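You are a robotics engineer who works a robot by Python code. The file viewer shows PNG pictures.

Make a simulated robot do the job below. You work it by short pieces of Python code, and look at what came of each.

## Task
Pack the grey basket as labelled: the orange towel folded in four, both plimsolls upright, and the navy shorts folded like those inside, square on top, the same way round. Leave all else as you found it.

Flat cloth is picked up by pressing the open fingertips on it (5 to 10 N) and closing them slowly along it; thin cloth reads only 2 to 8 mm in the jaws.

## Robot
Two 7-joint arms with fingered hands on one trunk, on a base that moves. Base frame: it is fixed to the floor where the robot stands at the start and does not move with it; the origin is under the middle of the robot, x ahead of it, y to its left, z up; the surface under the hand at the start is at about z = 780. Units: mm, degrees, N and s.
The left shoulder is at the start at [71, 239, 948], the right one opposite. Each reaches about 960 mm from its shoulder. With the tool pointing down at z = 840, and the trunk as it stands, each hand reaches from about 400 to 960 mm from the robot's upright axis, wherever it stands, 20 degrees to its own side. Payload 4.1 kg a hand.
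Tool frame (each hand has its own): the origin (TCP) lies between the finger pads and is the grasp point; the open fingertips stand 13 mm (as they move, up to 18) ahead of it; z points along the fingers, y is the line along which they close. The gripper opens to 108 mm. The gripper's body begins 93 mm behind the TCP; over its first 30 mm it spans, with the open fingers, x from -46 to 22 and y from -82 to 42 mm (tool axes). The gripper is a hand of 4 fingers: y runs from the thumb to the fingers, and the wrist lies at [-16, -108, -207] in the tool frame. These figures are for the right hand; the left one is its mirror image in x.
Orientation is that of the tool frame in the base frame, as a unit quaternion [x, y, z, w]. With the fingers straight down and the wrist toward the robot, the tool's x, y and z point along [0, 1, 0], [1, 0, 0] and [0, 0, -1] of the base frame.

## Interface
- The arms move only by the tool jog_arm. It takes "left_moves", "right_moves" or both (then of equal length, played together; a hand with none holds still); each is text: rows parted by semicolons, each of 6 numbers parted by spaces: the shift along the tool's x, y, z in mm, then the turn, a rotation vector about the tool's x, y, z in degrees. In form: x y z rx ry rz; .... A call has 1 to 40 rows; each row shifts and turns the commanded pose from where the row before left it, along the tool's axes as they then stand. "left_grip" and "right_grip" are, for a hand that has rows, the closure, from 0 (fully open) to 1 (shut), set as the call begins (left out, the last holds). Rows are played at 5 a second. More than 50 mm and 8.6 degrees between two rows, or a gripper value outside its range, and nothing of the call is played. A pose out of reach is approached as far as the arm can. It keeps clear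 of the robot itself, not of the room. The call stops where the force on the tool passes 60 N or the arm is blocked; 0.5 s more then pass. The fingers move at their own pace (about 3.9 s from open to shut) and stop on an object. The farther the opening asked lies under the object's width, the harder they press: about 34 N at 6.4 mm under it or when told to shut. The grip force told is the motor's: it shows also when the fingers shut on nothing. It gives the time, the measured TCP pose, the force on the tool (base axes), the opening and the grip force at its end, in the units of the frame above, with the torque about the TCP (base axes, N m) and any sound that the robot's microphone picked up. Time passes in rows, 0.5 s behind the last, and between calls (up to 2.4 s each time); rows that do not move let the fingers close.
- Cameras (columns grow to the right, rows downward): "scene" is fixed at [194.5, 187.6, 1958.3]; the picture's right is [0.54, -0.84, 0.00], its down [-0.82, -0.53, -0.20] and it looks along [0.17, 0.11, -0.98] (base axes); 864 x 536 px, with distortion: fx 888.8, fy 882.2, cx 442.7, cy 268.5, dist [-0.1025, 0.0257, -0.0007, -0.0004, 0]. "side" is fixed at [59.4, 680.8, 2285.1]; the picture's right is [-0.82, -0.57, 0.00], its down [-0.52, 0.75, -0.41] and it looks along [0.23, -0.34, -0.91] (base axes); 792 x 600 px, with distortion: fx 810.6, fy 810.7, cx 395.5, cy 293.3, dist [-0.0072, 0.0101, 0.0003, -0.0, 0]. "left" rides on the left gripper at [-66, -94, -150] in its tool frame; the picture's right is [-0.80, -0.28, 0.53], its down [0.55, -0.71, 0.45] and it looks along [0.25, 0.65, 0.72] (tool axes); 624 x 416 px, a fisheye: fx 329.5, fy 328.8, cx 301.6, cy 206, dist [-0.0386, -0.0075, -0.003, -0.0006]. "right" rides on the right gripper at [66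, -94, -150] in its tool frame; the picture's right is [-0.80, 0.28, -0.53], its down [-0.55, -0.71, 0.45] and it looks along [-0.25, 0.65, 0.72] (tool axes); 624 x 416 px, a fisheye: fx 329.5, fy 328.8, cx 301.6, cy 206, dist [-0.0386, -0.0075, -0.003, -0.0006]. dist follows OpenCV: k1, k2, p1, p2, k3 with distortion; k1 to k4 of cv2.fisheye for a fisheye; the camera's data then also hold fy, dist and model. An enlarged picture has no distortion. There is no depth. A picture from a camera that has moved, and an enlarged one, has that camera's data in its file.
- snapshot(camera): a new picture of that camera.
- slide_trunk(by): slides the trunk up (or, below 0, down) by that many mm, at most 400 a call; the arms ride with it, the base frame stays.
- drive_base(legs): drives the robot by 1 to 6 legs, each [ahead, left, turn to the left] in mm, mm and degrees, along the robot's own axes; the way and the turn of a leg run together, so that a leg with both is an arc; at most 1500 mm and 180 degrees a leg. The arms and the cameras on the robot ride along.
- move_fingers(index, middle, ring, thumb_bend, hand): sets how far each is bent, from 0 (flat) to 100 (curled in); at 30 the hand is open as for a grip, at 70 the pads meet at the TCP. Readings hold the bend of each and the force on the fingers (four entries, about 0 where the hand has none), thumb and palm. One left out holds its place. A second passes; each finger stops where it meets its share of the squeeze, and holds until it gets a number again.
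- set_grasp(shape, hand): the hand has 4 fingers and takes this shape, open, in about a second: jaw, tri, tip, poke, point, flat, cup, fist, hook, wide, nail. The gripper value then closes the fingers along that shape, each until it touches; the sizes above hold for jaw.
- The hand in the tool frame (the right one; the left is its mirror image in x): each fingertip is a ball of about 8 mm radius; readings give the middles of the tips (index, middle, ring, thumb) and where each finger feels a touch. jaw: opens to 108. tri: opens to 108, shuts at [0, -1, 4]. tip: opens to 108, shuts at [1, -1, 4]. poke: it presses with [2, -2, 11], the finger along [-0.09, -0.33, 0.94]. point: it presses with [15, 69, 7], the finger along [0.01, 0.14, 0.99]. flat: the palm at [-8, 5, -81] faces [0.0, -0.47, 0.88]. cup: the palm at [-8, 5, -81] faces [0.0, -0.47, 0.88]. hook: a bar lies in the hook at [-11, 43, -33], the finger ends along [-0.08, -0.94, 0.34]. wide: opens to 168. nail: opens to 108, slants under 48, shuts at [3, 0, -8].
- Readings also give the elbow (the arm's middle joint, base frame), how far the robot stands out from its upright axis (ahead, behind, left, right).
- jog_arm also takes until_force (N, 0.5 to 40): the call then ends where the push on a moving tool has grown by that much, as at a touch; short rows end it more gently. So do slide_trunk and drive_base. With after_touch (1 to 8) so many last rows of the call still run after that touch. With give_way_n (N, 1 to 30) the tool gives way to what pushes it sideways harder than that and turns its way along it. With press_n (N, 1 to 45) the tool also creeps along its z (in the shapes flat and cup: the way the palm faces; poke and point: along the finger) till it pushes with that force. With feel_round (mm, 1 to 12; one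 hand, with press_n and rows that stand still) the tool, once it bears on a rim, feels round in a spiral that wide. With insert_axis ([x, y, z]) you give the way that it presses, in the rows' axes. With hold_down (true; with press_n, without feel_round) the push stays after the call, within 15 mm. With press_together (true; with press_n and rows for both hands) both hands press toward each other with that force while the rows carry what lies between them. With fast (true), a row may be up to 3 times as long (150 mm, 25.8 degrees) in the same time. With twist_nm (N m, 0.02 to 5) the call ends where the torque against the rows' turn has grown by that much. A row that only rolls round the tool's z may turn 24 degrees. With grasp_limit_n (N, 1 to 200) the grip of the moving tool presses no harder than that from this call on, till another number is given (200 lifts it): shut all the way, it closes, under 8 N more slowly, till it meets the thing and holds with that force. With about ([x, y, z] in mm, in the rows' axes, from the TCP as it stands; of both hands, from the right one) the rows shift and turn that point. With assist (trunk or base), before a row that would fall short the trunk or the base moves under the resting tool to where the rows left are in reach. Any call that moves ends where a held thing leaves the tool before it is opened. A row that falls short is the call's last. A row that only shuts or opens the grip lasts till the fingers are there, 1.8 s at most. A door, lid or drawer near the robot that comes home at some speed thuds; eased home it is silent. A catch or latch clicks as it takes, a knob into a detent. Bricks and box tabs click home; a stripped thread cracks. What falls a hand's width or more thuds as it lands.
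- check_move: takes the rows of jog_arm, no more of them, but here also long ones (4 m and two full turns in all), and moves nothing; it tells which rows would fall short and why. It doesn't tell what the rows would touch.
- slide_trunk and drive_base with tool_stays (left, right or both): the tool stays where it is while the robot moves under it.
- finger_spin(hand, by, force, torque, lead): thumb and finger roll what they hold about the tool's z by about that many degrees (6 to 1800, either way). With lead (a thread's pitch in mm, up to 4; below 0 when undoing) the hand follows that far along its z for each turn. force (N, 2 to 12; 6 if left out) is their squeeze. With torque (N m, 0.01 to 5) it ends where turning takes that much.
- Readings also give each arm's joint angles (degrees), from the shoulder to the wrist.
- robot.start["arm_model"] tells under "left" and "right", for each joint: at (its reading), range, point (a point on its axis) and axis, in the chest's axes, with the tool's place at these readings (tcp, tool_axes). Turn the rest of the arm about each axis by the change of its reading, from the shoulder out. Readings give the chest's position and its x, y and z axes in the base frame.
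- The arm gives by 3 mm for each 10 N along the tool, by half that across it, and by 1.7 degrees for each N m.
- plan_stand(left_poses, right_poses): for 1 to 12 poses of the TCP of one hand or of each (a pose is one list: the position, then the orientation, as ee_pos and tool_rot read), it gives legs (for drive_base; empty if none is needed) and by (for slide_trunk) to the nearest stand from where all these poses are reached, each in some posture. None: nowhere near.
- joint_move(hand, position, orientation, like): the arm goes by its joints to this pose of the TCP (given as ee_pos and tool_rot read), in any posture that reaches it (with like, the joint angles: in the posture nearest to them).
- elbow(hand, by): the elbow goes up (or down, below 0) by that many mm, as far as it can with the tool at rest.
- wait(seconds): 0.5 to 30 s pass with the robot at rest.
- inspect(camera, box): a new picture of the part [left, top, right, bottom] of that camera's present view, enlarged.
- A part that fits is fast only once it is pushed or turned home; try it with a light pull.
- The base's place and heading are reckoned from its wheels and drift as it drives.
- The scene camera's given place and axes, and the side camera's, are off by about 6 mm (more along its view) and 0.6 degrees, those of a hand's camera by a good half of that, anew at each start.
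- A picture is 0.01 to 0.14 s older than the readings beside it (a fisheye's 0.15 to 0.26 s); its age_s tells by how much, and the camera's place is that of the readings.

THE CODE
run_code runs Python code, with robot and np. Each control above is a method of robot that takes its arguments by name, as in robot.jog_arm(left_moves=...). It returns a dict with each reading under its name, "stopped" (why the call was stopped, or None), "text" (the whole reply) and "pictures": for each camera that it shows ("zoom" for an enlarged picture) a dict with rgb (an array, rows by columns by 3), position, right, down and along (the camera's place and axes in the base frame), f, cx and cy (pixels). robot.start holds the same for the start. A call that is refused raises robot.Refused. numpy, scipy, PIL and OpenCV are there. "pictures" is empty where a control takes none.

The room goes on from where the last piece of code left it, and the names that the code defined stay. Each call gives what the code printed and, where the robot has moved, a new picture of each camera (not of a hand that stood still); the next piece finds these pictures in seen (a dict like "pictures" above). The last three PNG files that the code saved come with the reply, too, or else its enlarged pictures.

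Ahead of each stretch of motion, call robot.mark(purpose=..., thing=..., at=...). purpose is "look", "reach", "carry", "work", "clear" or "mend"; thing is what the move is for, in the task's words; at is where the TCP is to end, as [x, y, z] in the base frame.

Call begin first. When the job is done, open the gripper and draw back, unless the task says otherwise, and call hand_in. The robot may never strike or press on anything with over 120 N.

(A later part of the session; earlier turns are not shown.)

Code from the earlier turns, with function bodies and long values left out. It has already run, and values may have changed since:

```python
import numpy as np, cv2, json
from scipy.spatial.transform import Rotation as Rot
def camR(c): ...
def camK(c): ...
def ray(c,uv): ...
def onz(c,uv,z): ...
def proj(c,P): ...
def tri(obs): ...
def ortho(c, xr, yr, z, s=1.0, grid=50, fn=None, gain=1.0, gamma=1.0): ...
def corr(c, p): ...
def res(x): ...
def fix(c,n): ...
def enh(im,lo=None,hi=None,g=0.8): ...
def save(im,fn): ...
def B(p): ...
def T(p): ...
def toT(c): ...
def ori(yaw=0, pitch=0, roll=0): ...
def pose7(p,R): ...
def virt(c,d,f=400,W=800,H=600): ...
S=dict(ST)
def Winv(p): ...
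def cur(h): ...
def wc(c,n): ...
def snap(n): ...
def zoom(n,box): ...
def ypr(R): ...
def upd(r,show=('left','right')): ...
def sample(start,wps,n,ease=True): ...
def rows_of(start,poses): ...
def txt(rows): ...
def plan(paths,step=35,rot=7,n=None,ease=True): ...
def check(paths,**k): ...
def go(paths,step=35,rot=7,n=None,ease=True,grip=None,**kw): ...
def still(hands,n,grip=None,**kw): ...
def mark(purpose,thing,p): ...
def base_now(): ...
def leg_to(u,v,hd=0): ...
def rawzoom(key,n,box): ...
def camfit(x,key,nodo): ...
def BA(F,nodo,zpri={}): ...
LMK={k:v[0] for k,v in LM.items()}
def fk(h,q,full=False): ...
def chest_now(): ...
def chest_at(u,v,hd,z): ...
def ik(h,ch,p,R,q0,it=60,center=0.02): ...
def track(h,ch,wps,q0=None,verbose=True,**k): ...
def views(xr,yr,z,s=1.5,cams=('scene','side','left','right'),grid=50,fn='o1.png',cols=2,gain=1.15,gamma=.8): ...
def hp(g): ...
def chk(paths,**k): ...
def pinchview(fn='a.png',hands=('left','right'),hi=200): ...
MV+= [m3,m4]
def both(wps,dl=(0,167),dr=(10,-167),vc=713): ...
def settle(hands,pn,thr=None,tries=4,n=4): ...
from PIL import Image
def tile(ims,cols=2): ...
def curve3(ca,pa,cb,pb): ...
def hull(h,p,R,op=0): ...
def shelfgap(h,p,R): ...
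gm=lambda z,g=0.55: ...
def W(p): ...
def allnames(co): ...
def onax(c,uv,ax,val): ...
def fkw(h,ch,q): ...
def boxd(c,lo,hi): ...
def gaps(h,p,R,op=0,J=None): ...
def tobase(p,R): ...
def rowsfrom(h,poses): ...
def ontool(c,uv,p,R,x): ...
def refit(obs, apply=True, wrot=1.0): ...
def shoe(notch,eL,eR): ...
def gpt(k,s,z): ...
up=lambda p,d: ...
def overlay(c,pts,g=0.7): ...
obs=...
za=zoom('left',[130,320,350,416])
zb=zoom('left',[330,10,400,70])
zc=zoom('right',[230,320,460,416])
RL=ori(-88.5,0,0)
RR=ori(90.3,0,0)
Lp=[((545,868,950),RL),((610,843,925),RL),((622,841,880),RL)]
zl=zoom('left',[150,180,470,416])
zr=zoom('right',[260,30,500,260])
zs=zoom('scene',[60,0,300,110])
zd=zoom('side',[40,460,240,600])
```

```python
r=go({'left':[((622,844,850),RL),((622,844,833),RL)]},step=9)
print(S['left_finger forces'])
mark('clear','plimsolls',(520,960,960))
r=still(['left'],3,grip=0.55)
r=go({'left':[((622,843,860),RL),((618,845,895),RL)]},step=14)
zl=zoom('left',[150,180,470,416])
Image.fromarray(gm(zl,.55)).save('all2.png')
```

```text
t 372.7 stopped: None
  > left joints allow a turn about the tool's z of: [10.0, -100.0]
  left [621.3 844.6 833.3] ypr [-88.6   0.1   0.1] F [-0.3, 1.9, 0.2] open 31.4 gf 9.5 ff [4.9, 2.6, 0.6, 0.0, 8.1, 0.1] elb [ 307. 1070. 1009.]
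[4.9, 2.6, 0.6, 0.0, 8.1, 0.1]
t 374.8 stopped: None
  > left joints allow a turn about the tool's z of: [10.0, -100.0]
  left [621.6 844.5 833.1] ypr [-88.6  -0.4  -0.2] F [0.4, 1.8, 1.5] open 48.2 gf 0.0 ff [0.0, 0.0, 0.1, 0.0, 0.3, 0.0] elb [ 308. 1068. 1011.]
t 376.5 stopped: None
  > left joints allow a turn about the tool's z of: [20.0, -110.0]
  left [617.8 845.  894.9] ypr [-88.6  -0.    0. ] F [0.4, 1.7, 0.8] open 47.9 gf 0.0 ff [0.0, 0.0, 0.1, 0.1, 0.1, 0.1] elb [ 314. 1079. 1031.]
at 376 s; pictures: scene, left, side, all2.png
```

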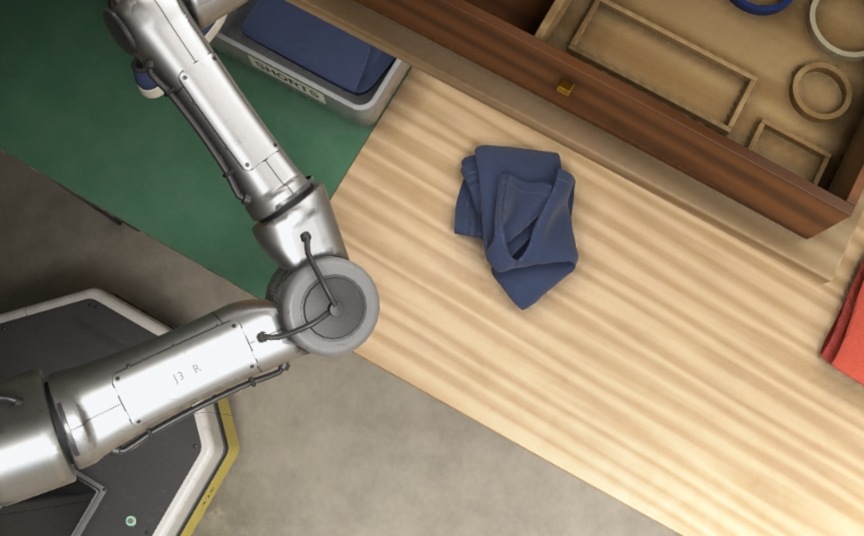

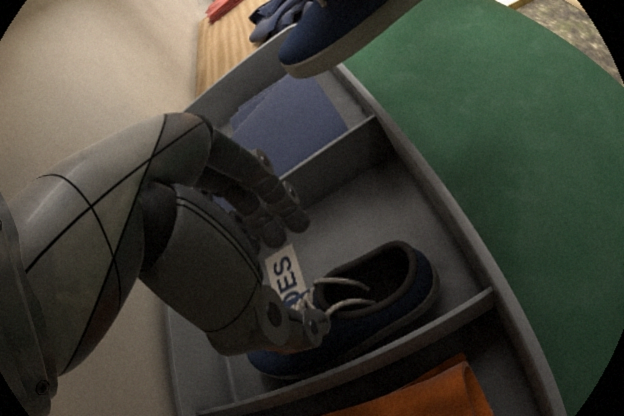

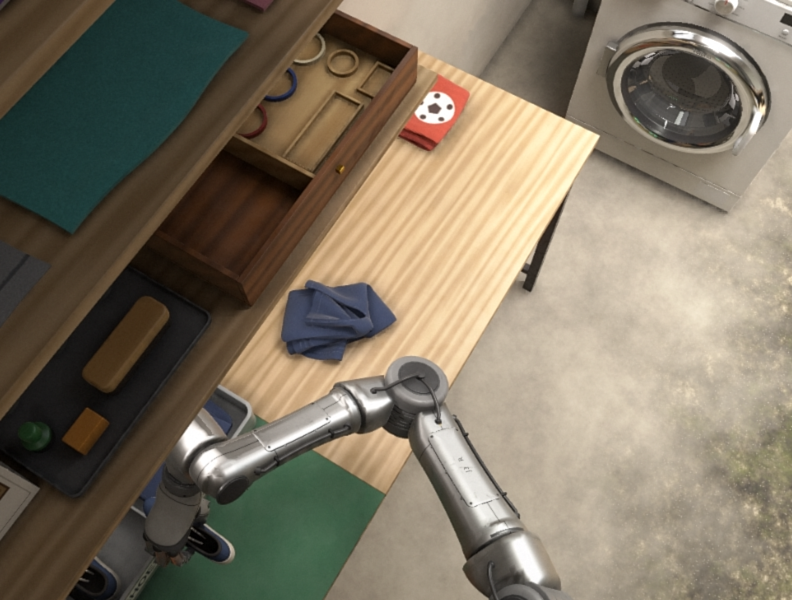

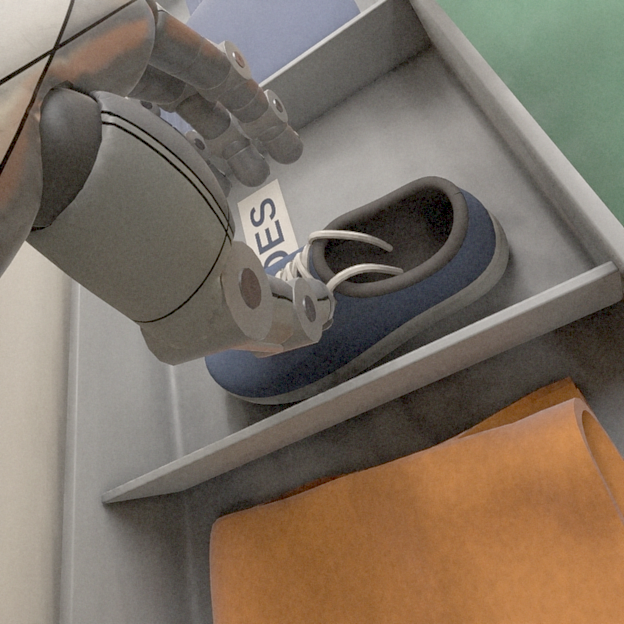

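```python
ortho(zl,(510,800),(700,940),800,s=2.5,grid=20,fn='o1.png',gain=1.2,gamma=0.55)
Lp=[((595,900,945),ori(-82,0,0)),((530,950,975),ori(-65,2,0)),((470,975,990),ori(-45,5,0))]
Rp=[((495,715,955),RR),((585,757,942),RR),((622,767,882),RR)]
chk({'left':Lp,'right':Rp})
mark('carry','plimsolls',(622,767,833))
r=go({'left':Lp,'right':Rp},step=20)
zr=zoom('right',[140,180,460,416]); zl=zoom('left',[240,20,500,260]); zd=zoom('side',[40,460,240,600])
ortho(zr,(510,800),(690,930),843,s=2.5,grid=20,fn='o2.png',gain=1.2,gamma=0.6); ortho(zd,(510,800),(690,930),830,s=2.5,grid=20,fn='o3.png',gain=1.2,gamma=0.7)
Image.fromarray(tile([np.array(Image.open(f).convert('RGB')) for f in ('o1.png','o2.png','o3.png')],3)).save('o1.png')
```

```text
11 rows: ['every row is in reach']
t 381.5 stopped: None
  > left joints allow a turn about the tool's z of: [200.0, -130.0]
  > right joints allow a turn about the tool's z of: [180.0, -20.0]
  left [469.5 974.8 989.2] ypr [-44.8   5.4  -0.2] F [0.3, 1.4, 2.9] open 47.9 gf 0.0 ff [0.1, 0.0, 0.1, 0.0, 0.0, 0.0] elb [ 201. 1261.  965.]
  right [622.1 767.6 882.3] ypr [90.1 -0.2  0. ] F [-0.3, -1.7, -2.2] open 33.0 gf 9.8 ff [4.7, 2.6, 0.1, 0.0, 7.1, 0.0] elb [ 327.  508. 1056.]
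at 382 s; pictures: scene, right, left, side, o2.png, o3.png, o1.png
```

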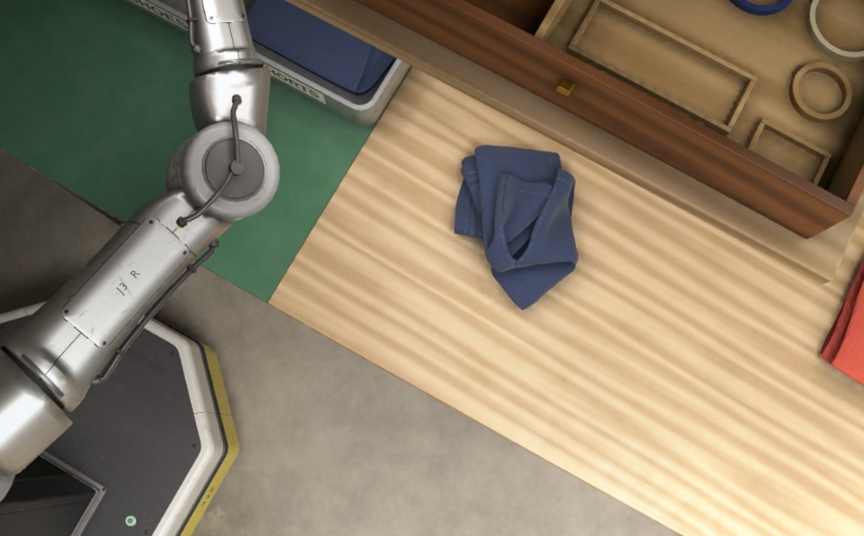

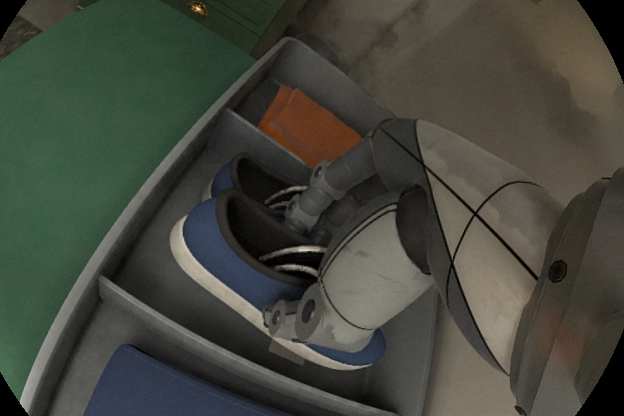

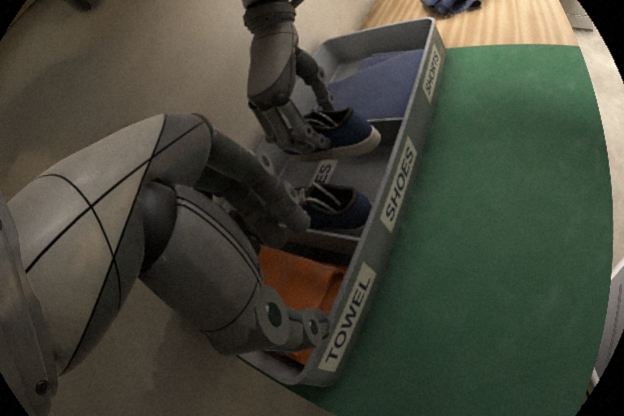

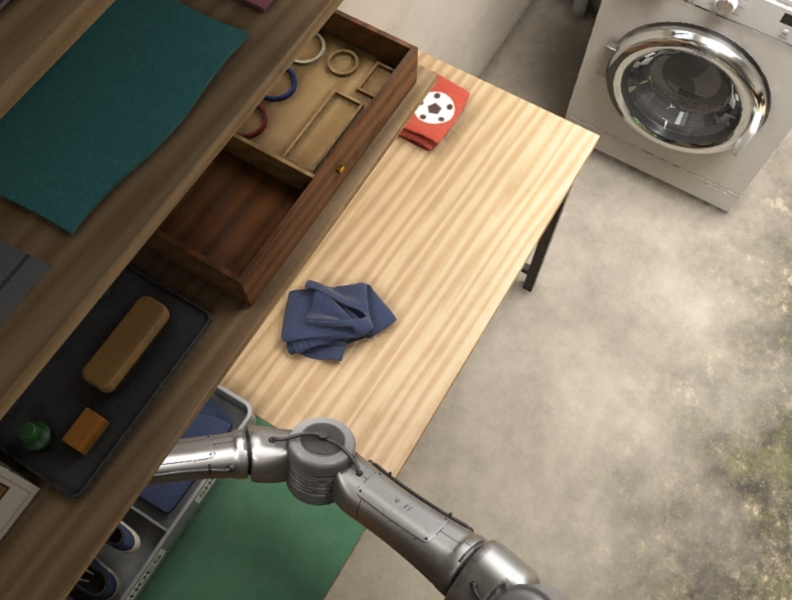

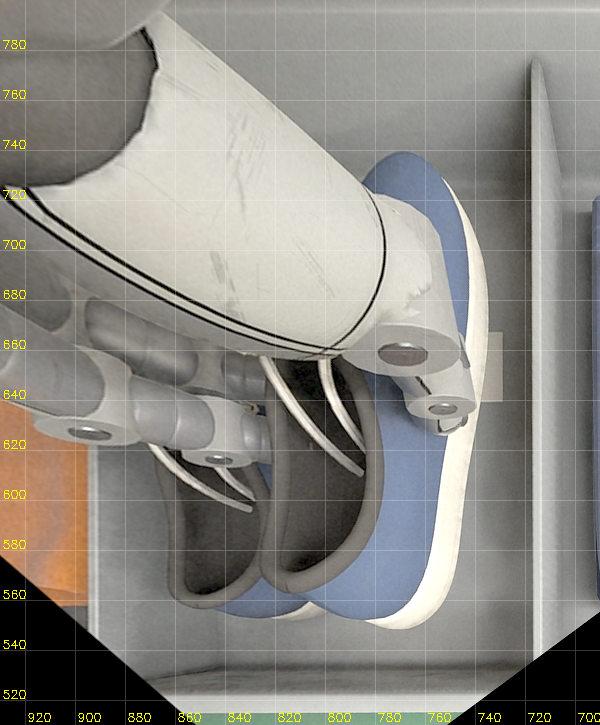

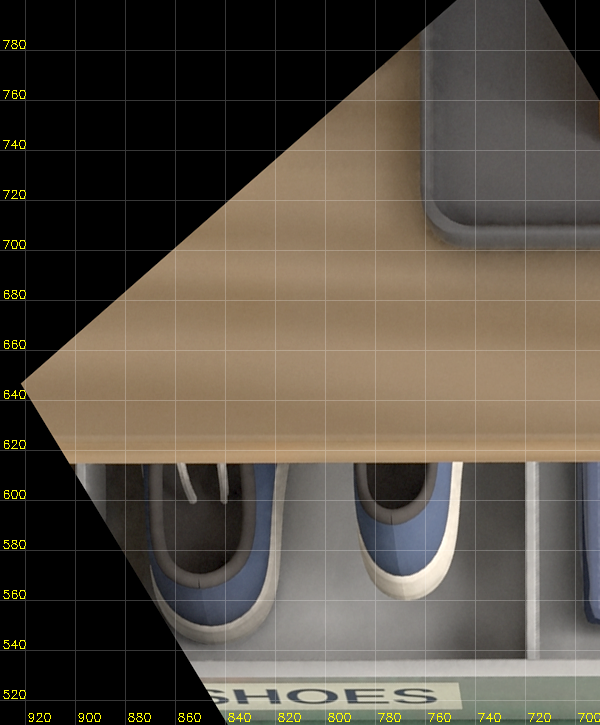

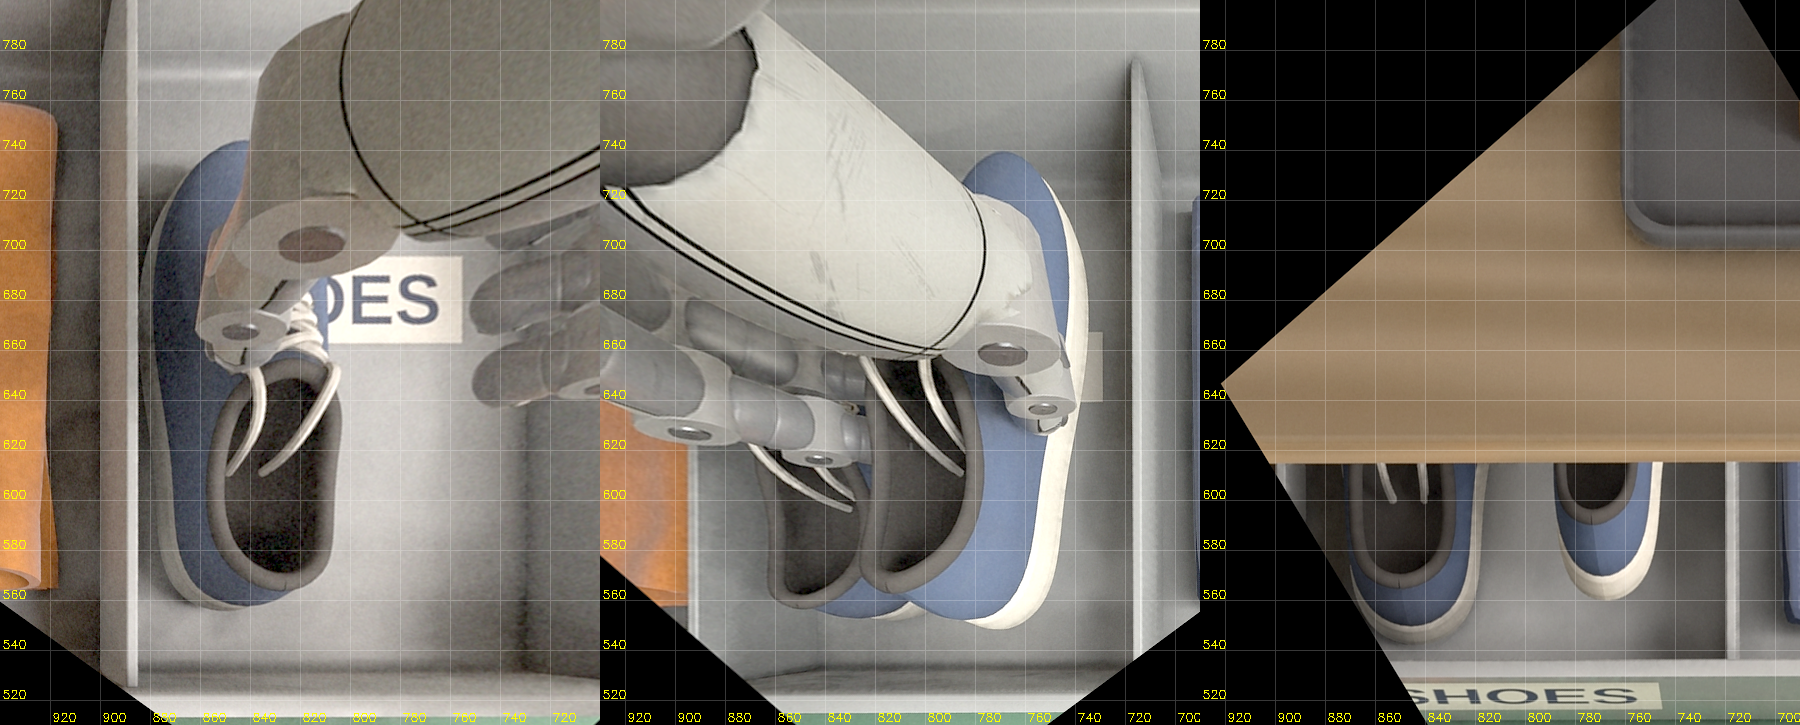

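```python
r=go({'right':[((624,769,850),RR),((624,769,833),RR)]},step=9)
mark('clear','plimsolls',(600,740,930))
r=still(['right'],3,grip=0.55)
print(S['right_finger forces'])
r=go({'right':[((624,770,860),RR),((620,768,895),RR),((575,720,950),ori(70,3,0))]},step=16)
zr=zoom('right',[60,100,420,416]); zl=zoom('left',[240,60,460,300])
Image.fromarray(tile([gm(zr,.6),gm(zl,.55)])).save('all2.png')
```

```text
t 383.4 stopped: None
  > right joints allow a turn about the tool's z of: [170.0, -10.0]
  right [624.2 768.8 833.3] ypr [90.6 -0.  -0.3] F [1.3, -3.6, -2.0] open 32.2 gf 9.7 ff [4.6, 3.1, 0.1, 0.1, 7.9, 0.1] elb [ 322.  518. 1034.]
t 385.2 stopped: None
  > right joints allow a turn about the tool's z of: [170.0, -10.0]
  right [624.1 768.5 833.2] ypr [90.6 -0.  -0.3] F [1.4, -4.0, -0.4] open 48.7 gf 0.1 ff [0.1, 0.0, 0.0, 0.1, 0.3, 0.0] elb [ 322.  518. 1033.]
[0.1, 0.0, 0.0, 0.1, 0.3, 0.0]
t 388.5 stopped: None
  > right joints allow a turn about the tool's z of: [210.0, -80.0]
  right [575.2 719.7 950.2] ypr [70.   2.7  0.4] F [0.9, -0.4, -0.5] open 48.4 gf 0.1 ff [0.0, 0.0, 0.0, 0.0, 0.0, 0.0] elb [ 291.  400. 1045.]
at 389 s; pictures: scene, right, side, all2.png
```

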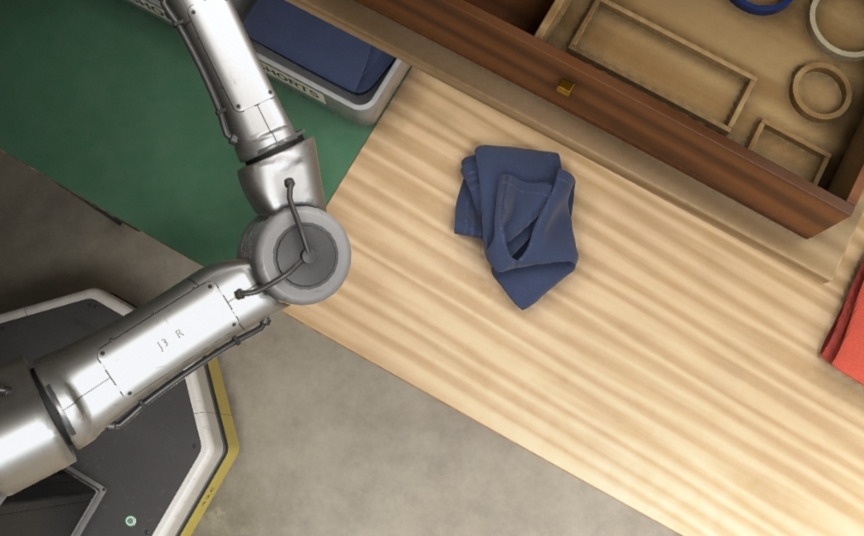

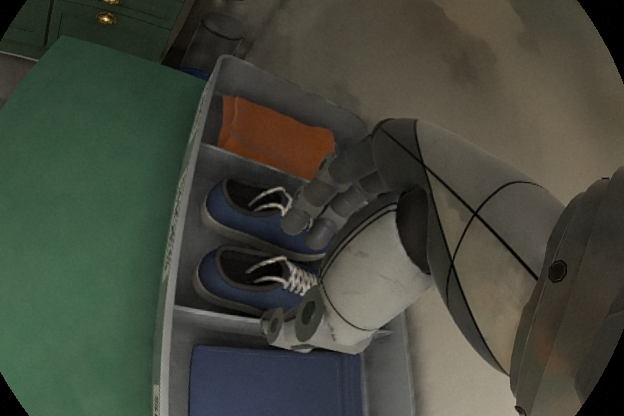

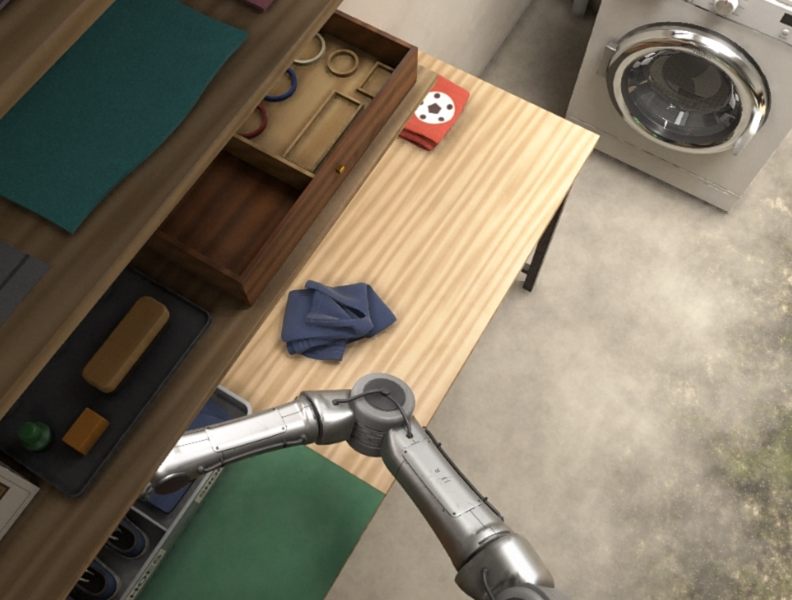

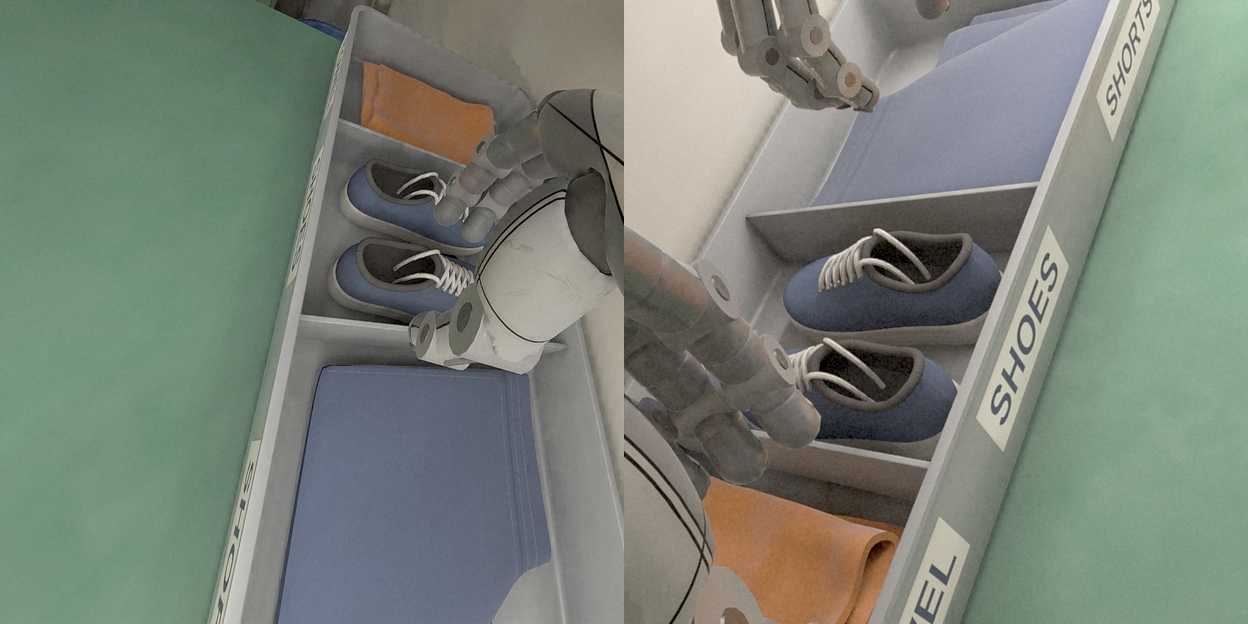

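```python
print(type(MV), [ (k if isinstance(MV,dict) else i) for i,k in enumerate(MV)])
zr=zoom('right',[150,300,420,416]); zl=zoom('left',[300,30,450,140])
ortho(zr,(530,780),(470,730),818,s=3,grid=20,fn='o1.png',gain=1.3,gamma=0.6); ortho(zl,(530,780),(470,730),818,s=3,grid=20,fn='o2.png',gain=1.3,gamma=0.55)
Image.fromarray(tile([np.array(Image.open(f).convert('RGB')) for f in ('o1.png','o2.png')],2)).save('o1.png')
ims=[gm(v,.55) for v in (MV.values() if isinstance(MV,dict) else MV)]
Image.fromarray(tile(ims,2)).save('o2.png')
```

```text
<class 'list'> [0, 1, 2, 3]
at 389 s; pictures: o1.png, o2.png
```

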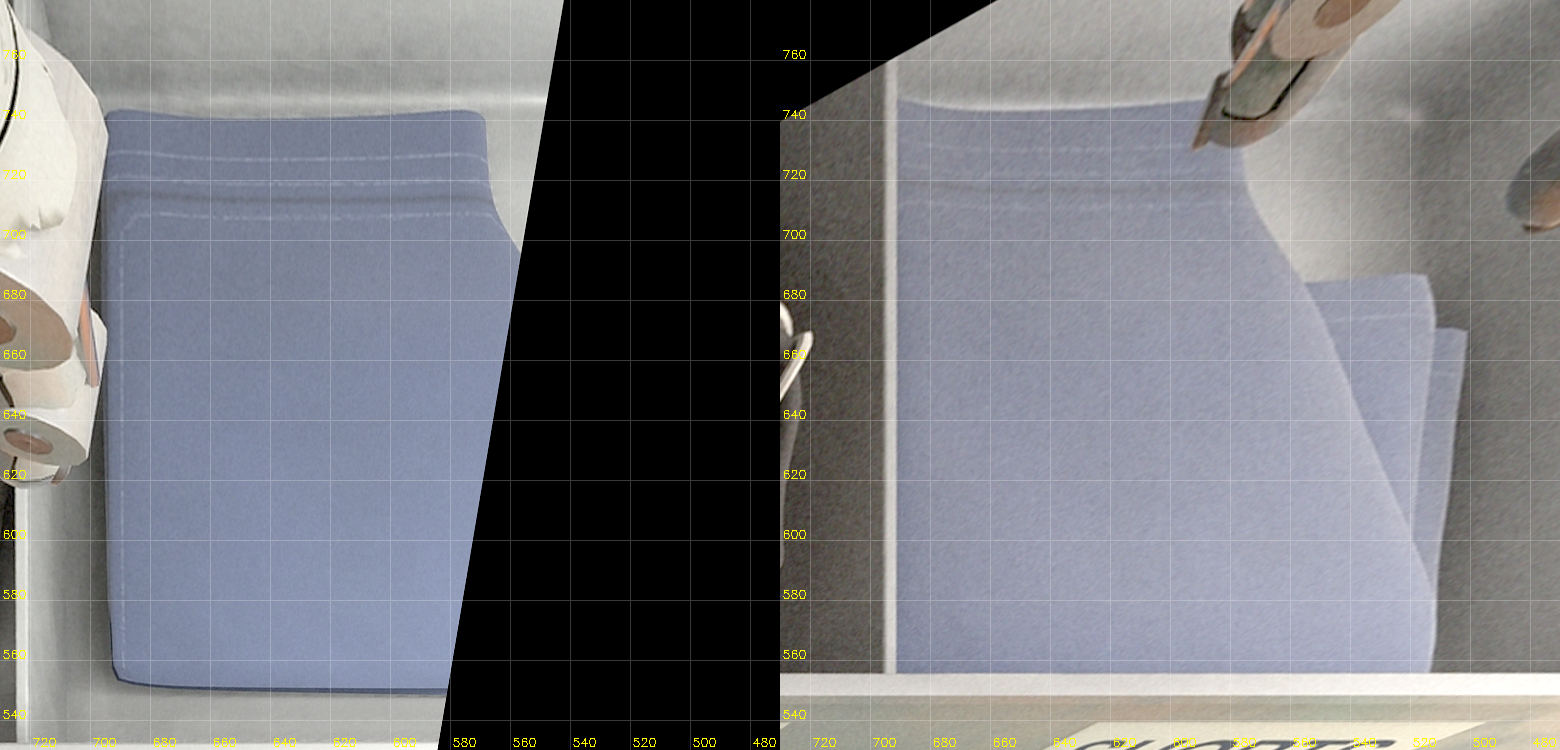

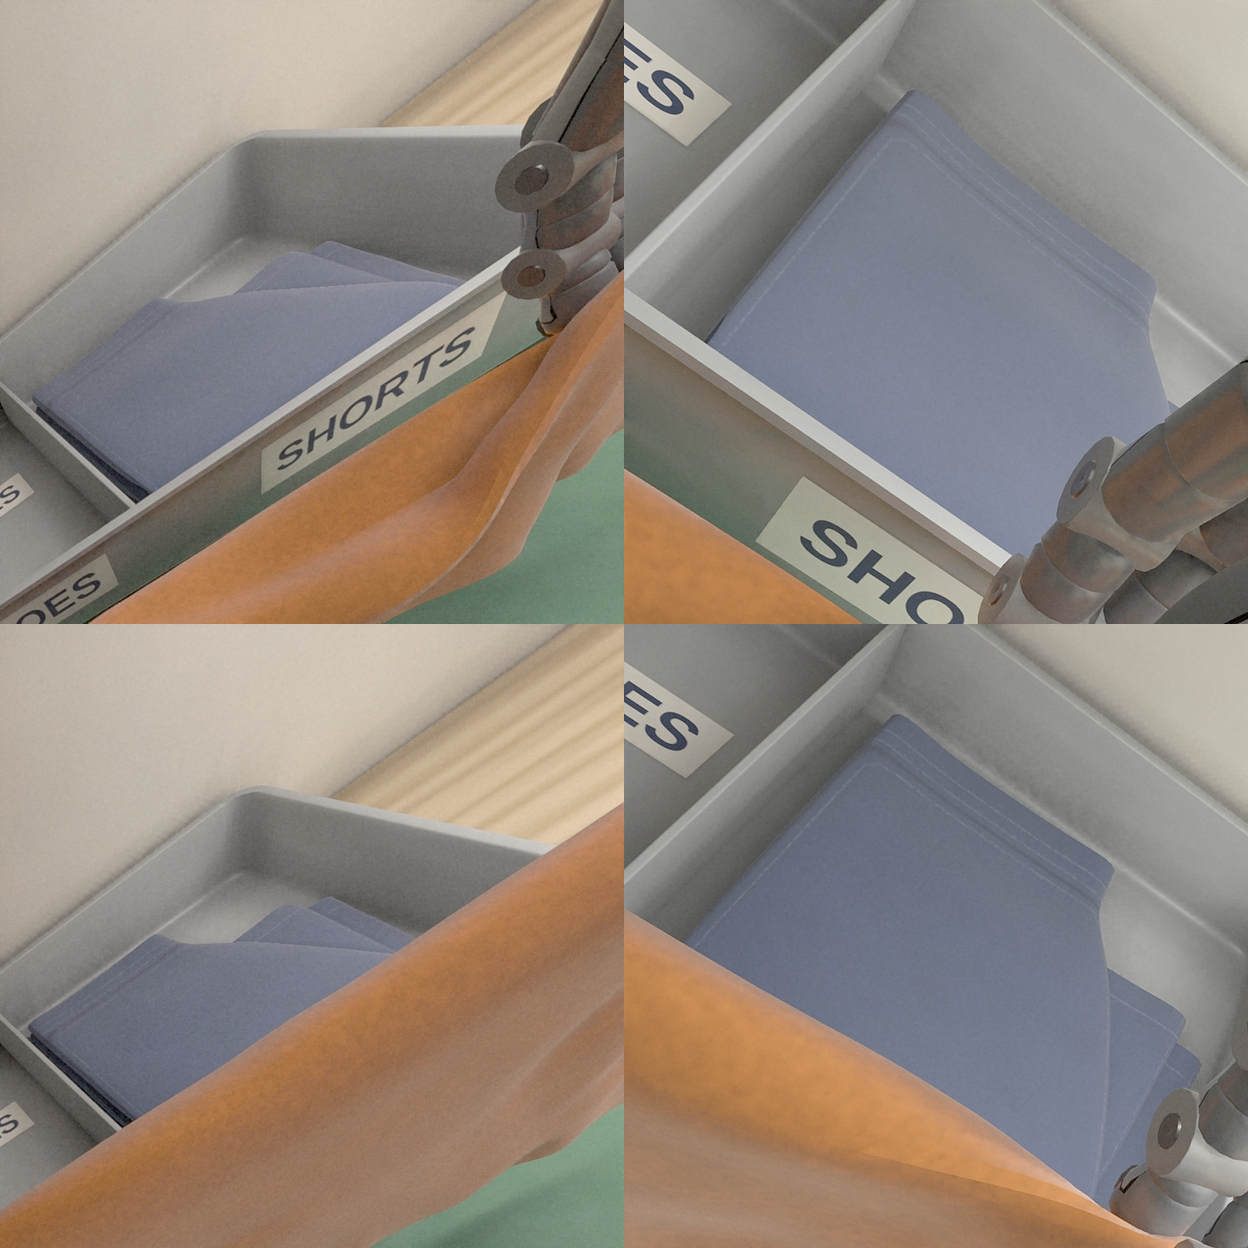

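```python
hs=zoom('scene',[440,135,595,320]); hd=zoom('side',[272,270,402,370])
Image.fromarray(tile([gm(hs,.6),gm(hd,.6)])).resize((2000,694),Image.LANCZOS).save('all2.png')
ortho(hs,(380,660),(90,360),800,s=3.2,grid=20,fn='o1.png',gain=1.3,gamma=0.6); ortho(hd,(380,660),(90,360),800,s=3.2,grid=20,fn='o2.png',gain=1.3,gamma=0.6)
Image.fromarray(tile([np.array(Image.open(f).convert('RGB')) for f in ('o1.png','o2.png')],2)).save('o1.png')
import os; os.remove('o2.png')
```

```text
at 389 s; pictures: all2.png, o1.png
```

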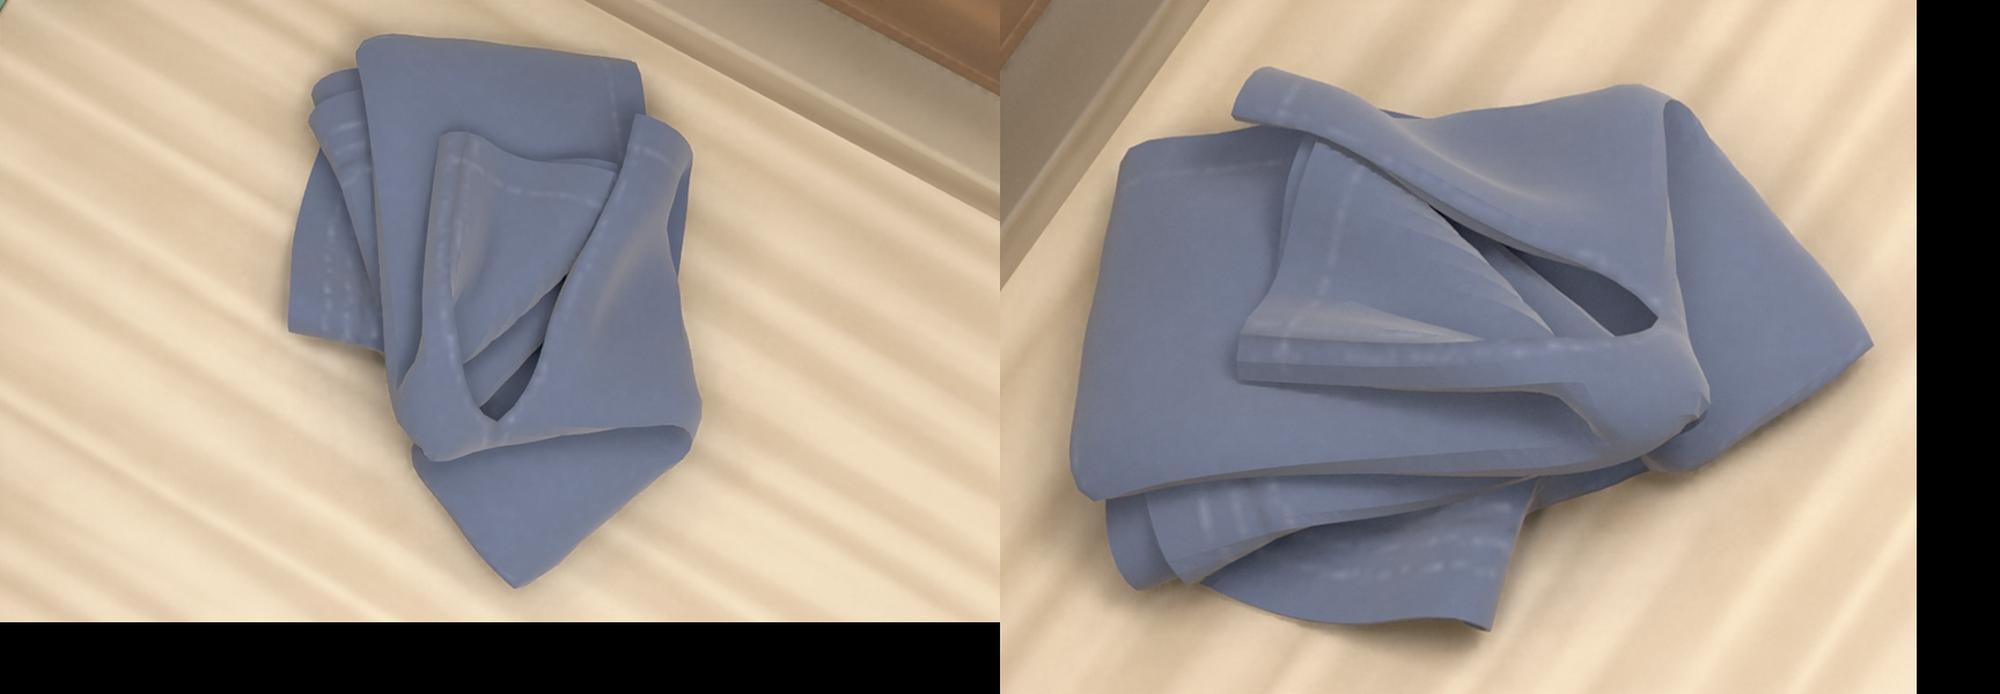

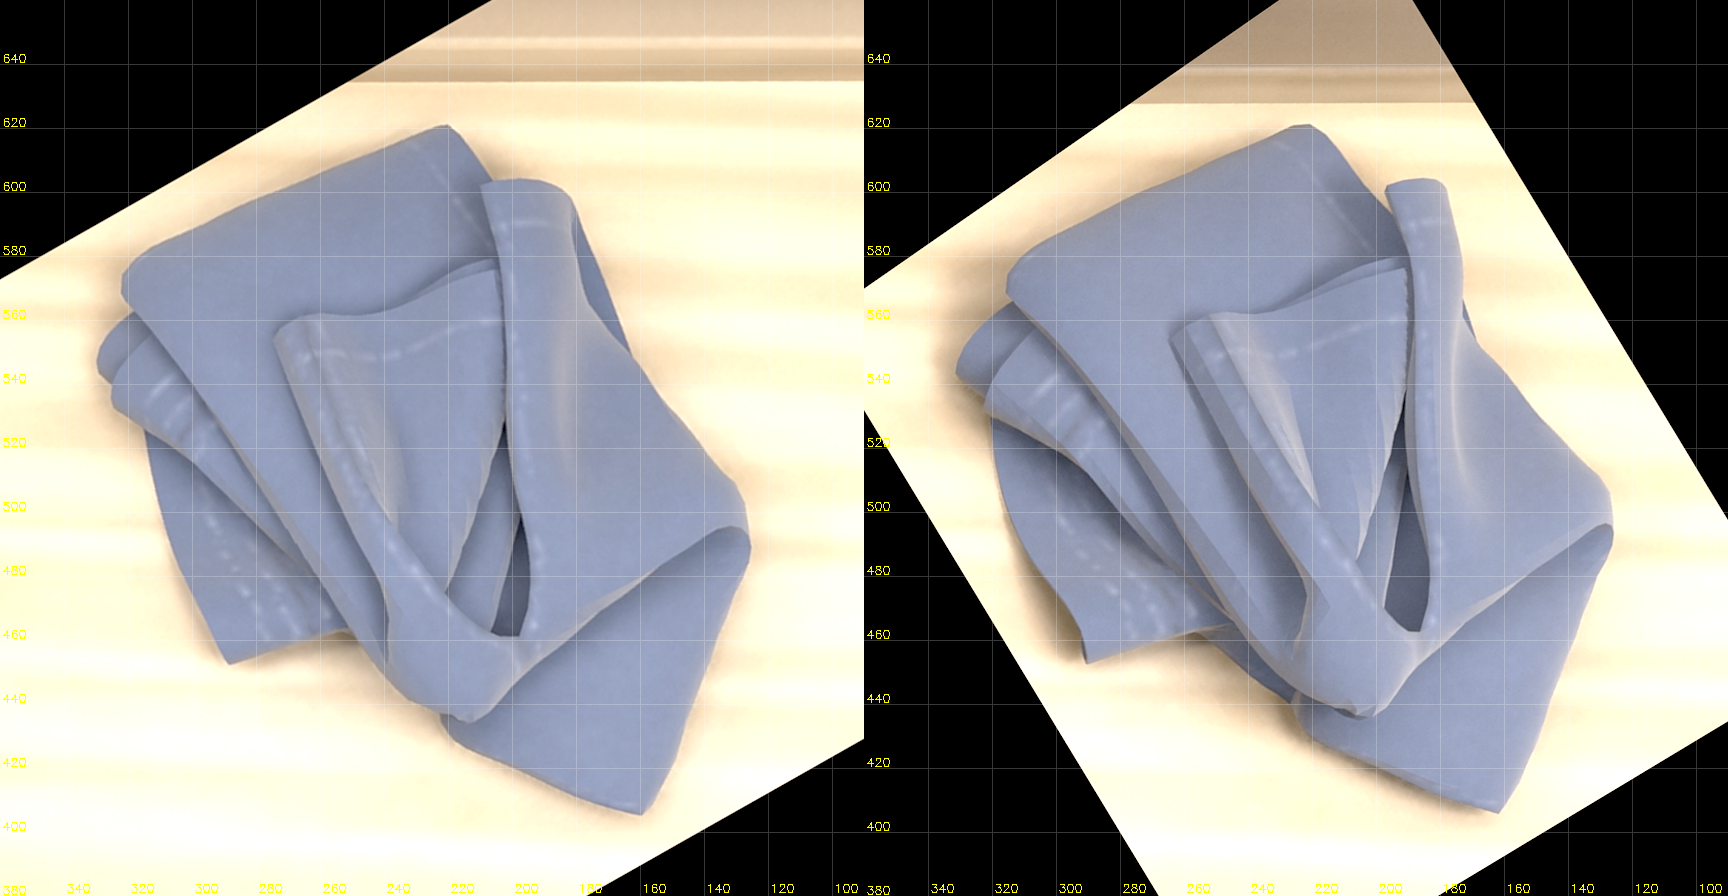

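```python
W1=np.array((453.5,288.5,790)); a_=np.array((0.92,0.39,0)); b_=np.array((0.39,-0.92,0))
G=W1+20*a_+12*b_
ch2=(np.array((-208,400,1129.)),np.eye(3))
seq=[((498,328,950),ori(70,3,0)),((480,310,940),ori(0,5,0)),((470,295,880),ori(-60,10,0)),(G+np.array((0,0,8)),ori(-66,10,0)),((430,290,1000),ori(-40,15,0)),((350,300,1240),ori(0,30,-10)),((350,300,1240),ori(60,30,-10)),((350,300,1240),ori(-60,30,-10))]
track('right',ch2,seq,q0=np.array(S['right_joint angles']))
print(base_now())
```

```text
[498 328 950] q [ 64.  39. -42.  91.  83. -73. -14.] err 0.0 mg 42 elb [ 216.    5. 1048.]
    [480 310 940] q [ 60.  37. -52. 111.  33. -93.  70.] err 0.0 mg 22 elb [ 208.   11. 1014.]
    [470 295 880] q [  82.   30.  -86.   97.   56. -114.  140.] err 0.0 mg 1 elb [ 257.   96. 1117.]
    [476.6 285.3 798. ] q [  79.   26.  -93.   88.   57. -108.  146.] err 0.0 mg 7 elb [ 256.  116. 1084.]
    [ 430  290 1000] q [ 100.   43.  -95.  119.   61. -106.  135.] err 0.0 mg 9 elb [ 233.   52. 1254.]
    [ 350  300 1240] q [123.  62. -87. 138.  59. -95. 101.] err 0.0 mg 6 elb [ 123.  -21. 1388.]
    [ 350  300 1240] q [112.  85. -84. 132.  82. -26.  33.] err 0.0 mg 12 elb [  39. -141. 1323.]
    [ 350  300 1240] q [ 147.   29. -117.  104.  107. -111.  132.] err 0.0 mg 4 elb [  87.  213. 1482.]
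(np.float64(-135.6252323036531), np.float64(792.2764386828553), np.float64(0.7909374241188079))
at 389 s; pictures: none, as the robot has not moved
```

```python
ch2=(np.array((-201,470,1129.)),Rot.from_euler('z',-20,degrees=True).as_matrix())
track('right',ch2,[((438,158,950),ori(50,3,0))]+seq[1:6],q0=np.array(S['right_joint angles']))
mark('reach','navy shorts',G)
print(leg_to(-205,470,-20))
r=upd(robot.drive_base(legs=[leg_to(-205,470,-20)]))
print(base_now())
```

```text
[438 158 950] q [ 64.  39. -42.  91.  83. -73. -15.] err 0.0 mg 42 elb [  62.  -47. 1048.]
    [480 310 940] q [ 69.  21. -57.  96.  36. -83.  58.] err 0.0 mg 32 elb [ 130.   62. 1024.]
    [470 295 880] q [  68.    3.  -62.   75.   17. -115.  105.] err 1.0 mg 0 elb [151. 174. 993.]
    [476.6 285.3 798. ] q [  65.   -0.  -67.   63.   16. -108.  111.] err 0.0 mg 7 elb [140. 195. 966.]
    [ 430  290 1000] q [  81.   21.  -69.  104.   33. -114.  103.] err 0.0 mg 1 elb [ 156.   79. 1097.]
    [ 350  300 1240] q [100.  42. -60. 127.  46. -98.  80.] err 0.0 mg 17 elb [  92.   -3. 1269.]
[-14.6, -329.3, -20.79]
t 391.3 stopped: None
  left [428.  432.1 989.4] ypr [-65.1   5.4  -0.2] F [2.1, 3.0, 1.8] open 47.9 gf 0.2 ff [0.0, 0.1, 0.1, 0.0, 0.1, 0.0] elb [275. 794. 966.]
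  right [439.4 157.  949.7] ypr [49.7  3.   0.4] F [-0.2, -2.0, -1.6] open 48.4 gf 0.1 ff [0.0, 0.0, 0.1, 0.1, 0.0, 0.0] elb [  61.  -46. 1044.]
(np.float64(-205.59549598118346), np.float64(473.73568430298485), np.float64(-19.70906257588119))
at 391 s; pictures: scene, right, left, side
```

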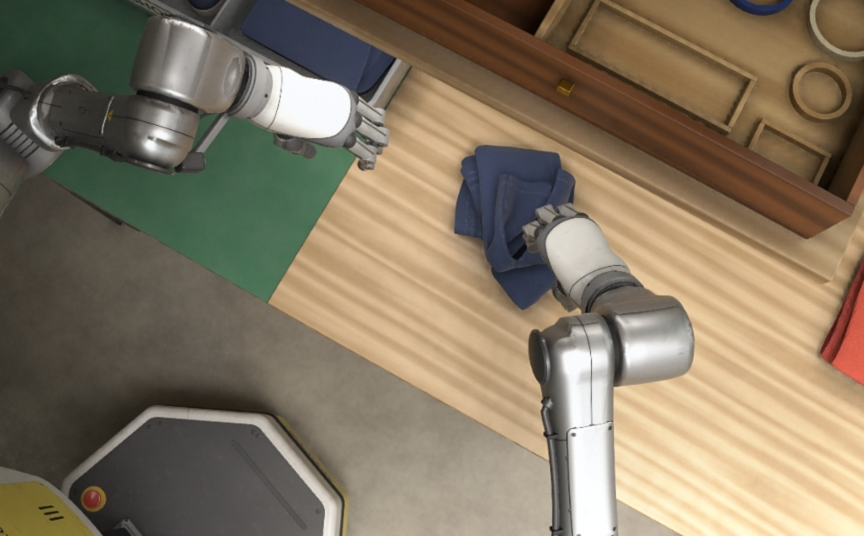

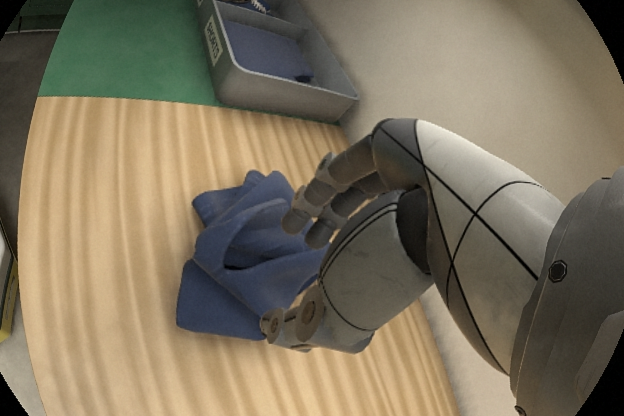

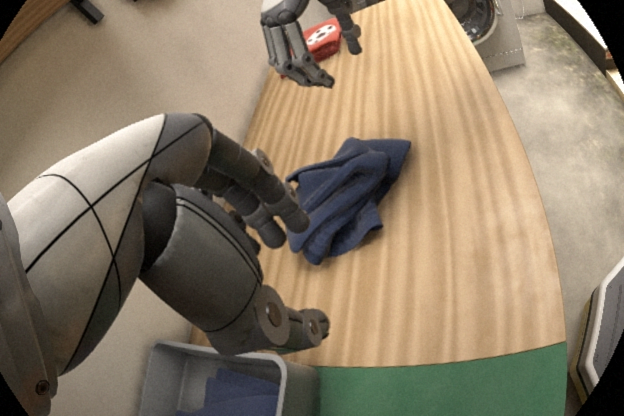

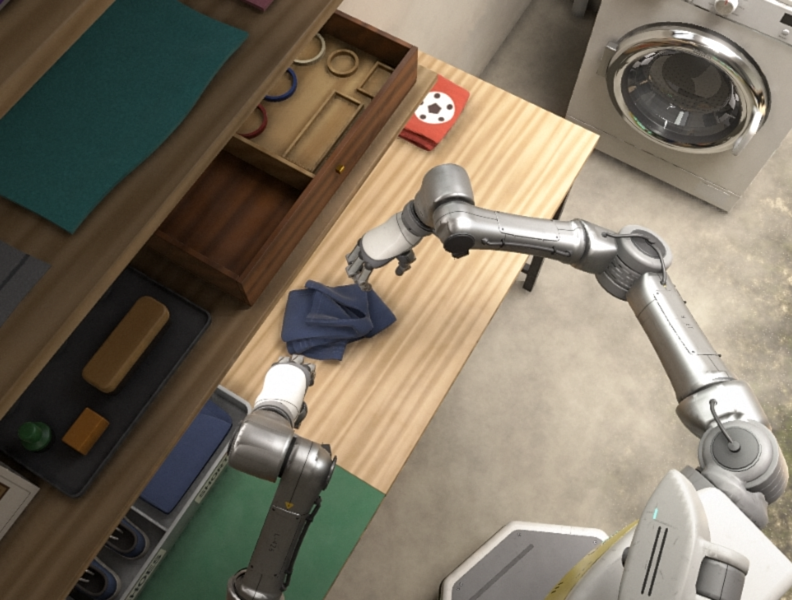

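```python
zl=zoom('left',[280,130,420,275]); zr=zoom('right',[165,160,325,345]); zl2=zoom('left',[335,185,400,250]); zr2=zoom('right',[180,175,250,245])
known=[LMK['A'],LMK['B'],LMK['D'],LMK['E']]
Image.fromarray(tile([overlay(z,known,0.5) for z in (zl,zr,zl2,zr2)])).save('all2.png')
zl3=zoom('left',[540,315,600,375]); zr3=zoom('right',[10,70,70,130])
Image.fromarray(tile([overlay(z,known,0.8) for z in (zl3,zr3)])).save('o1.png')
```

```text
at 391 s; pictures: all2.png, o1.png
```

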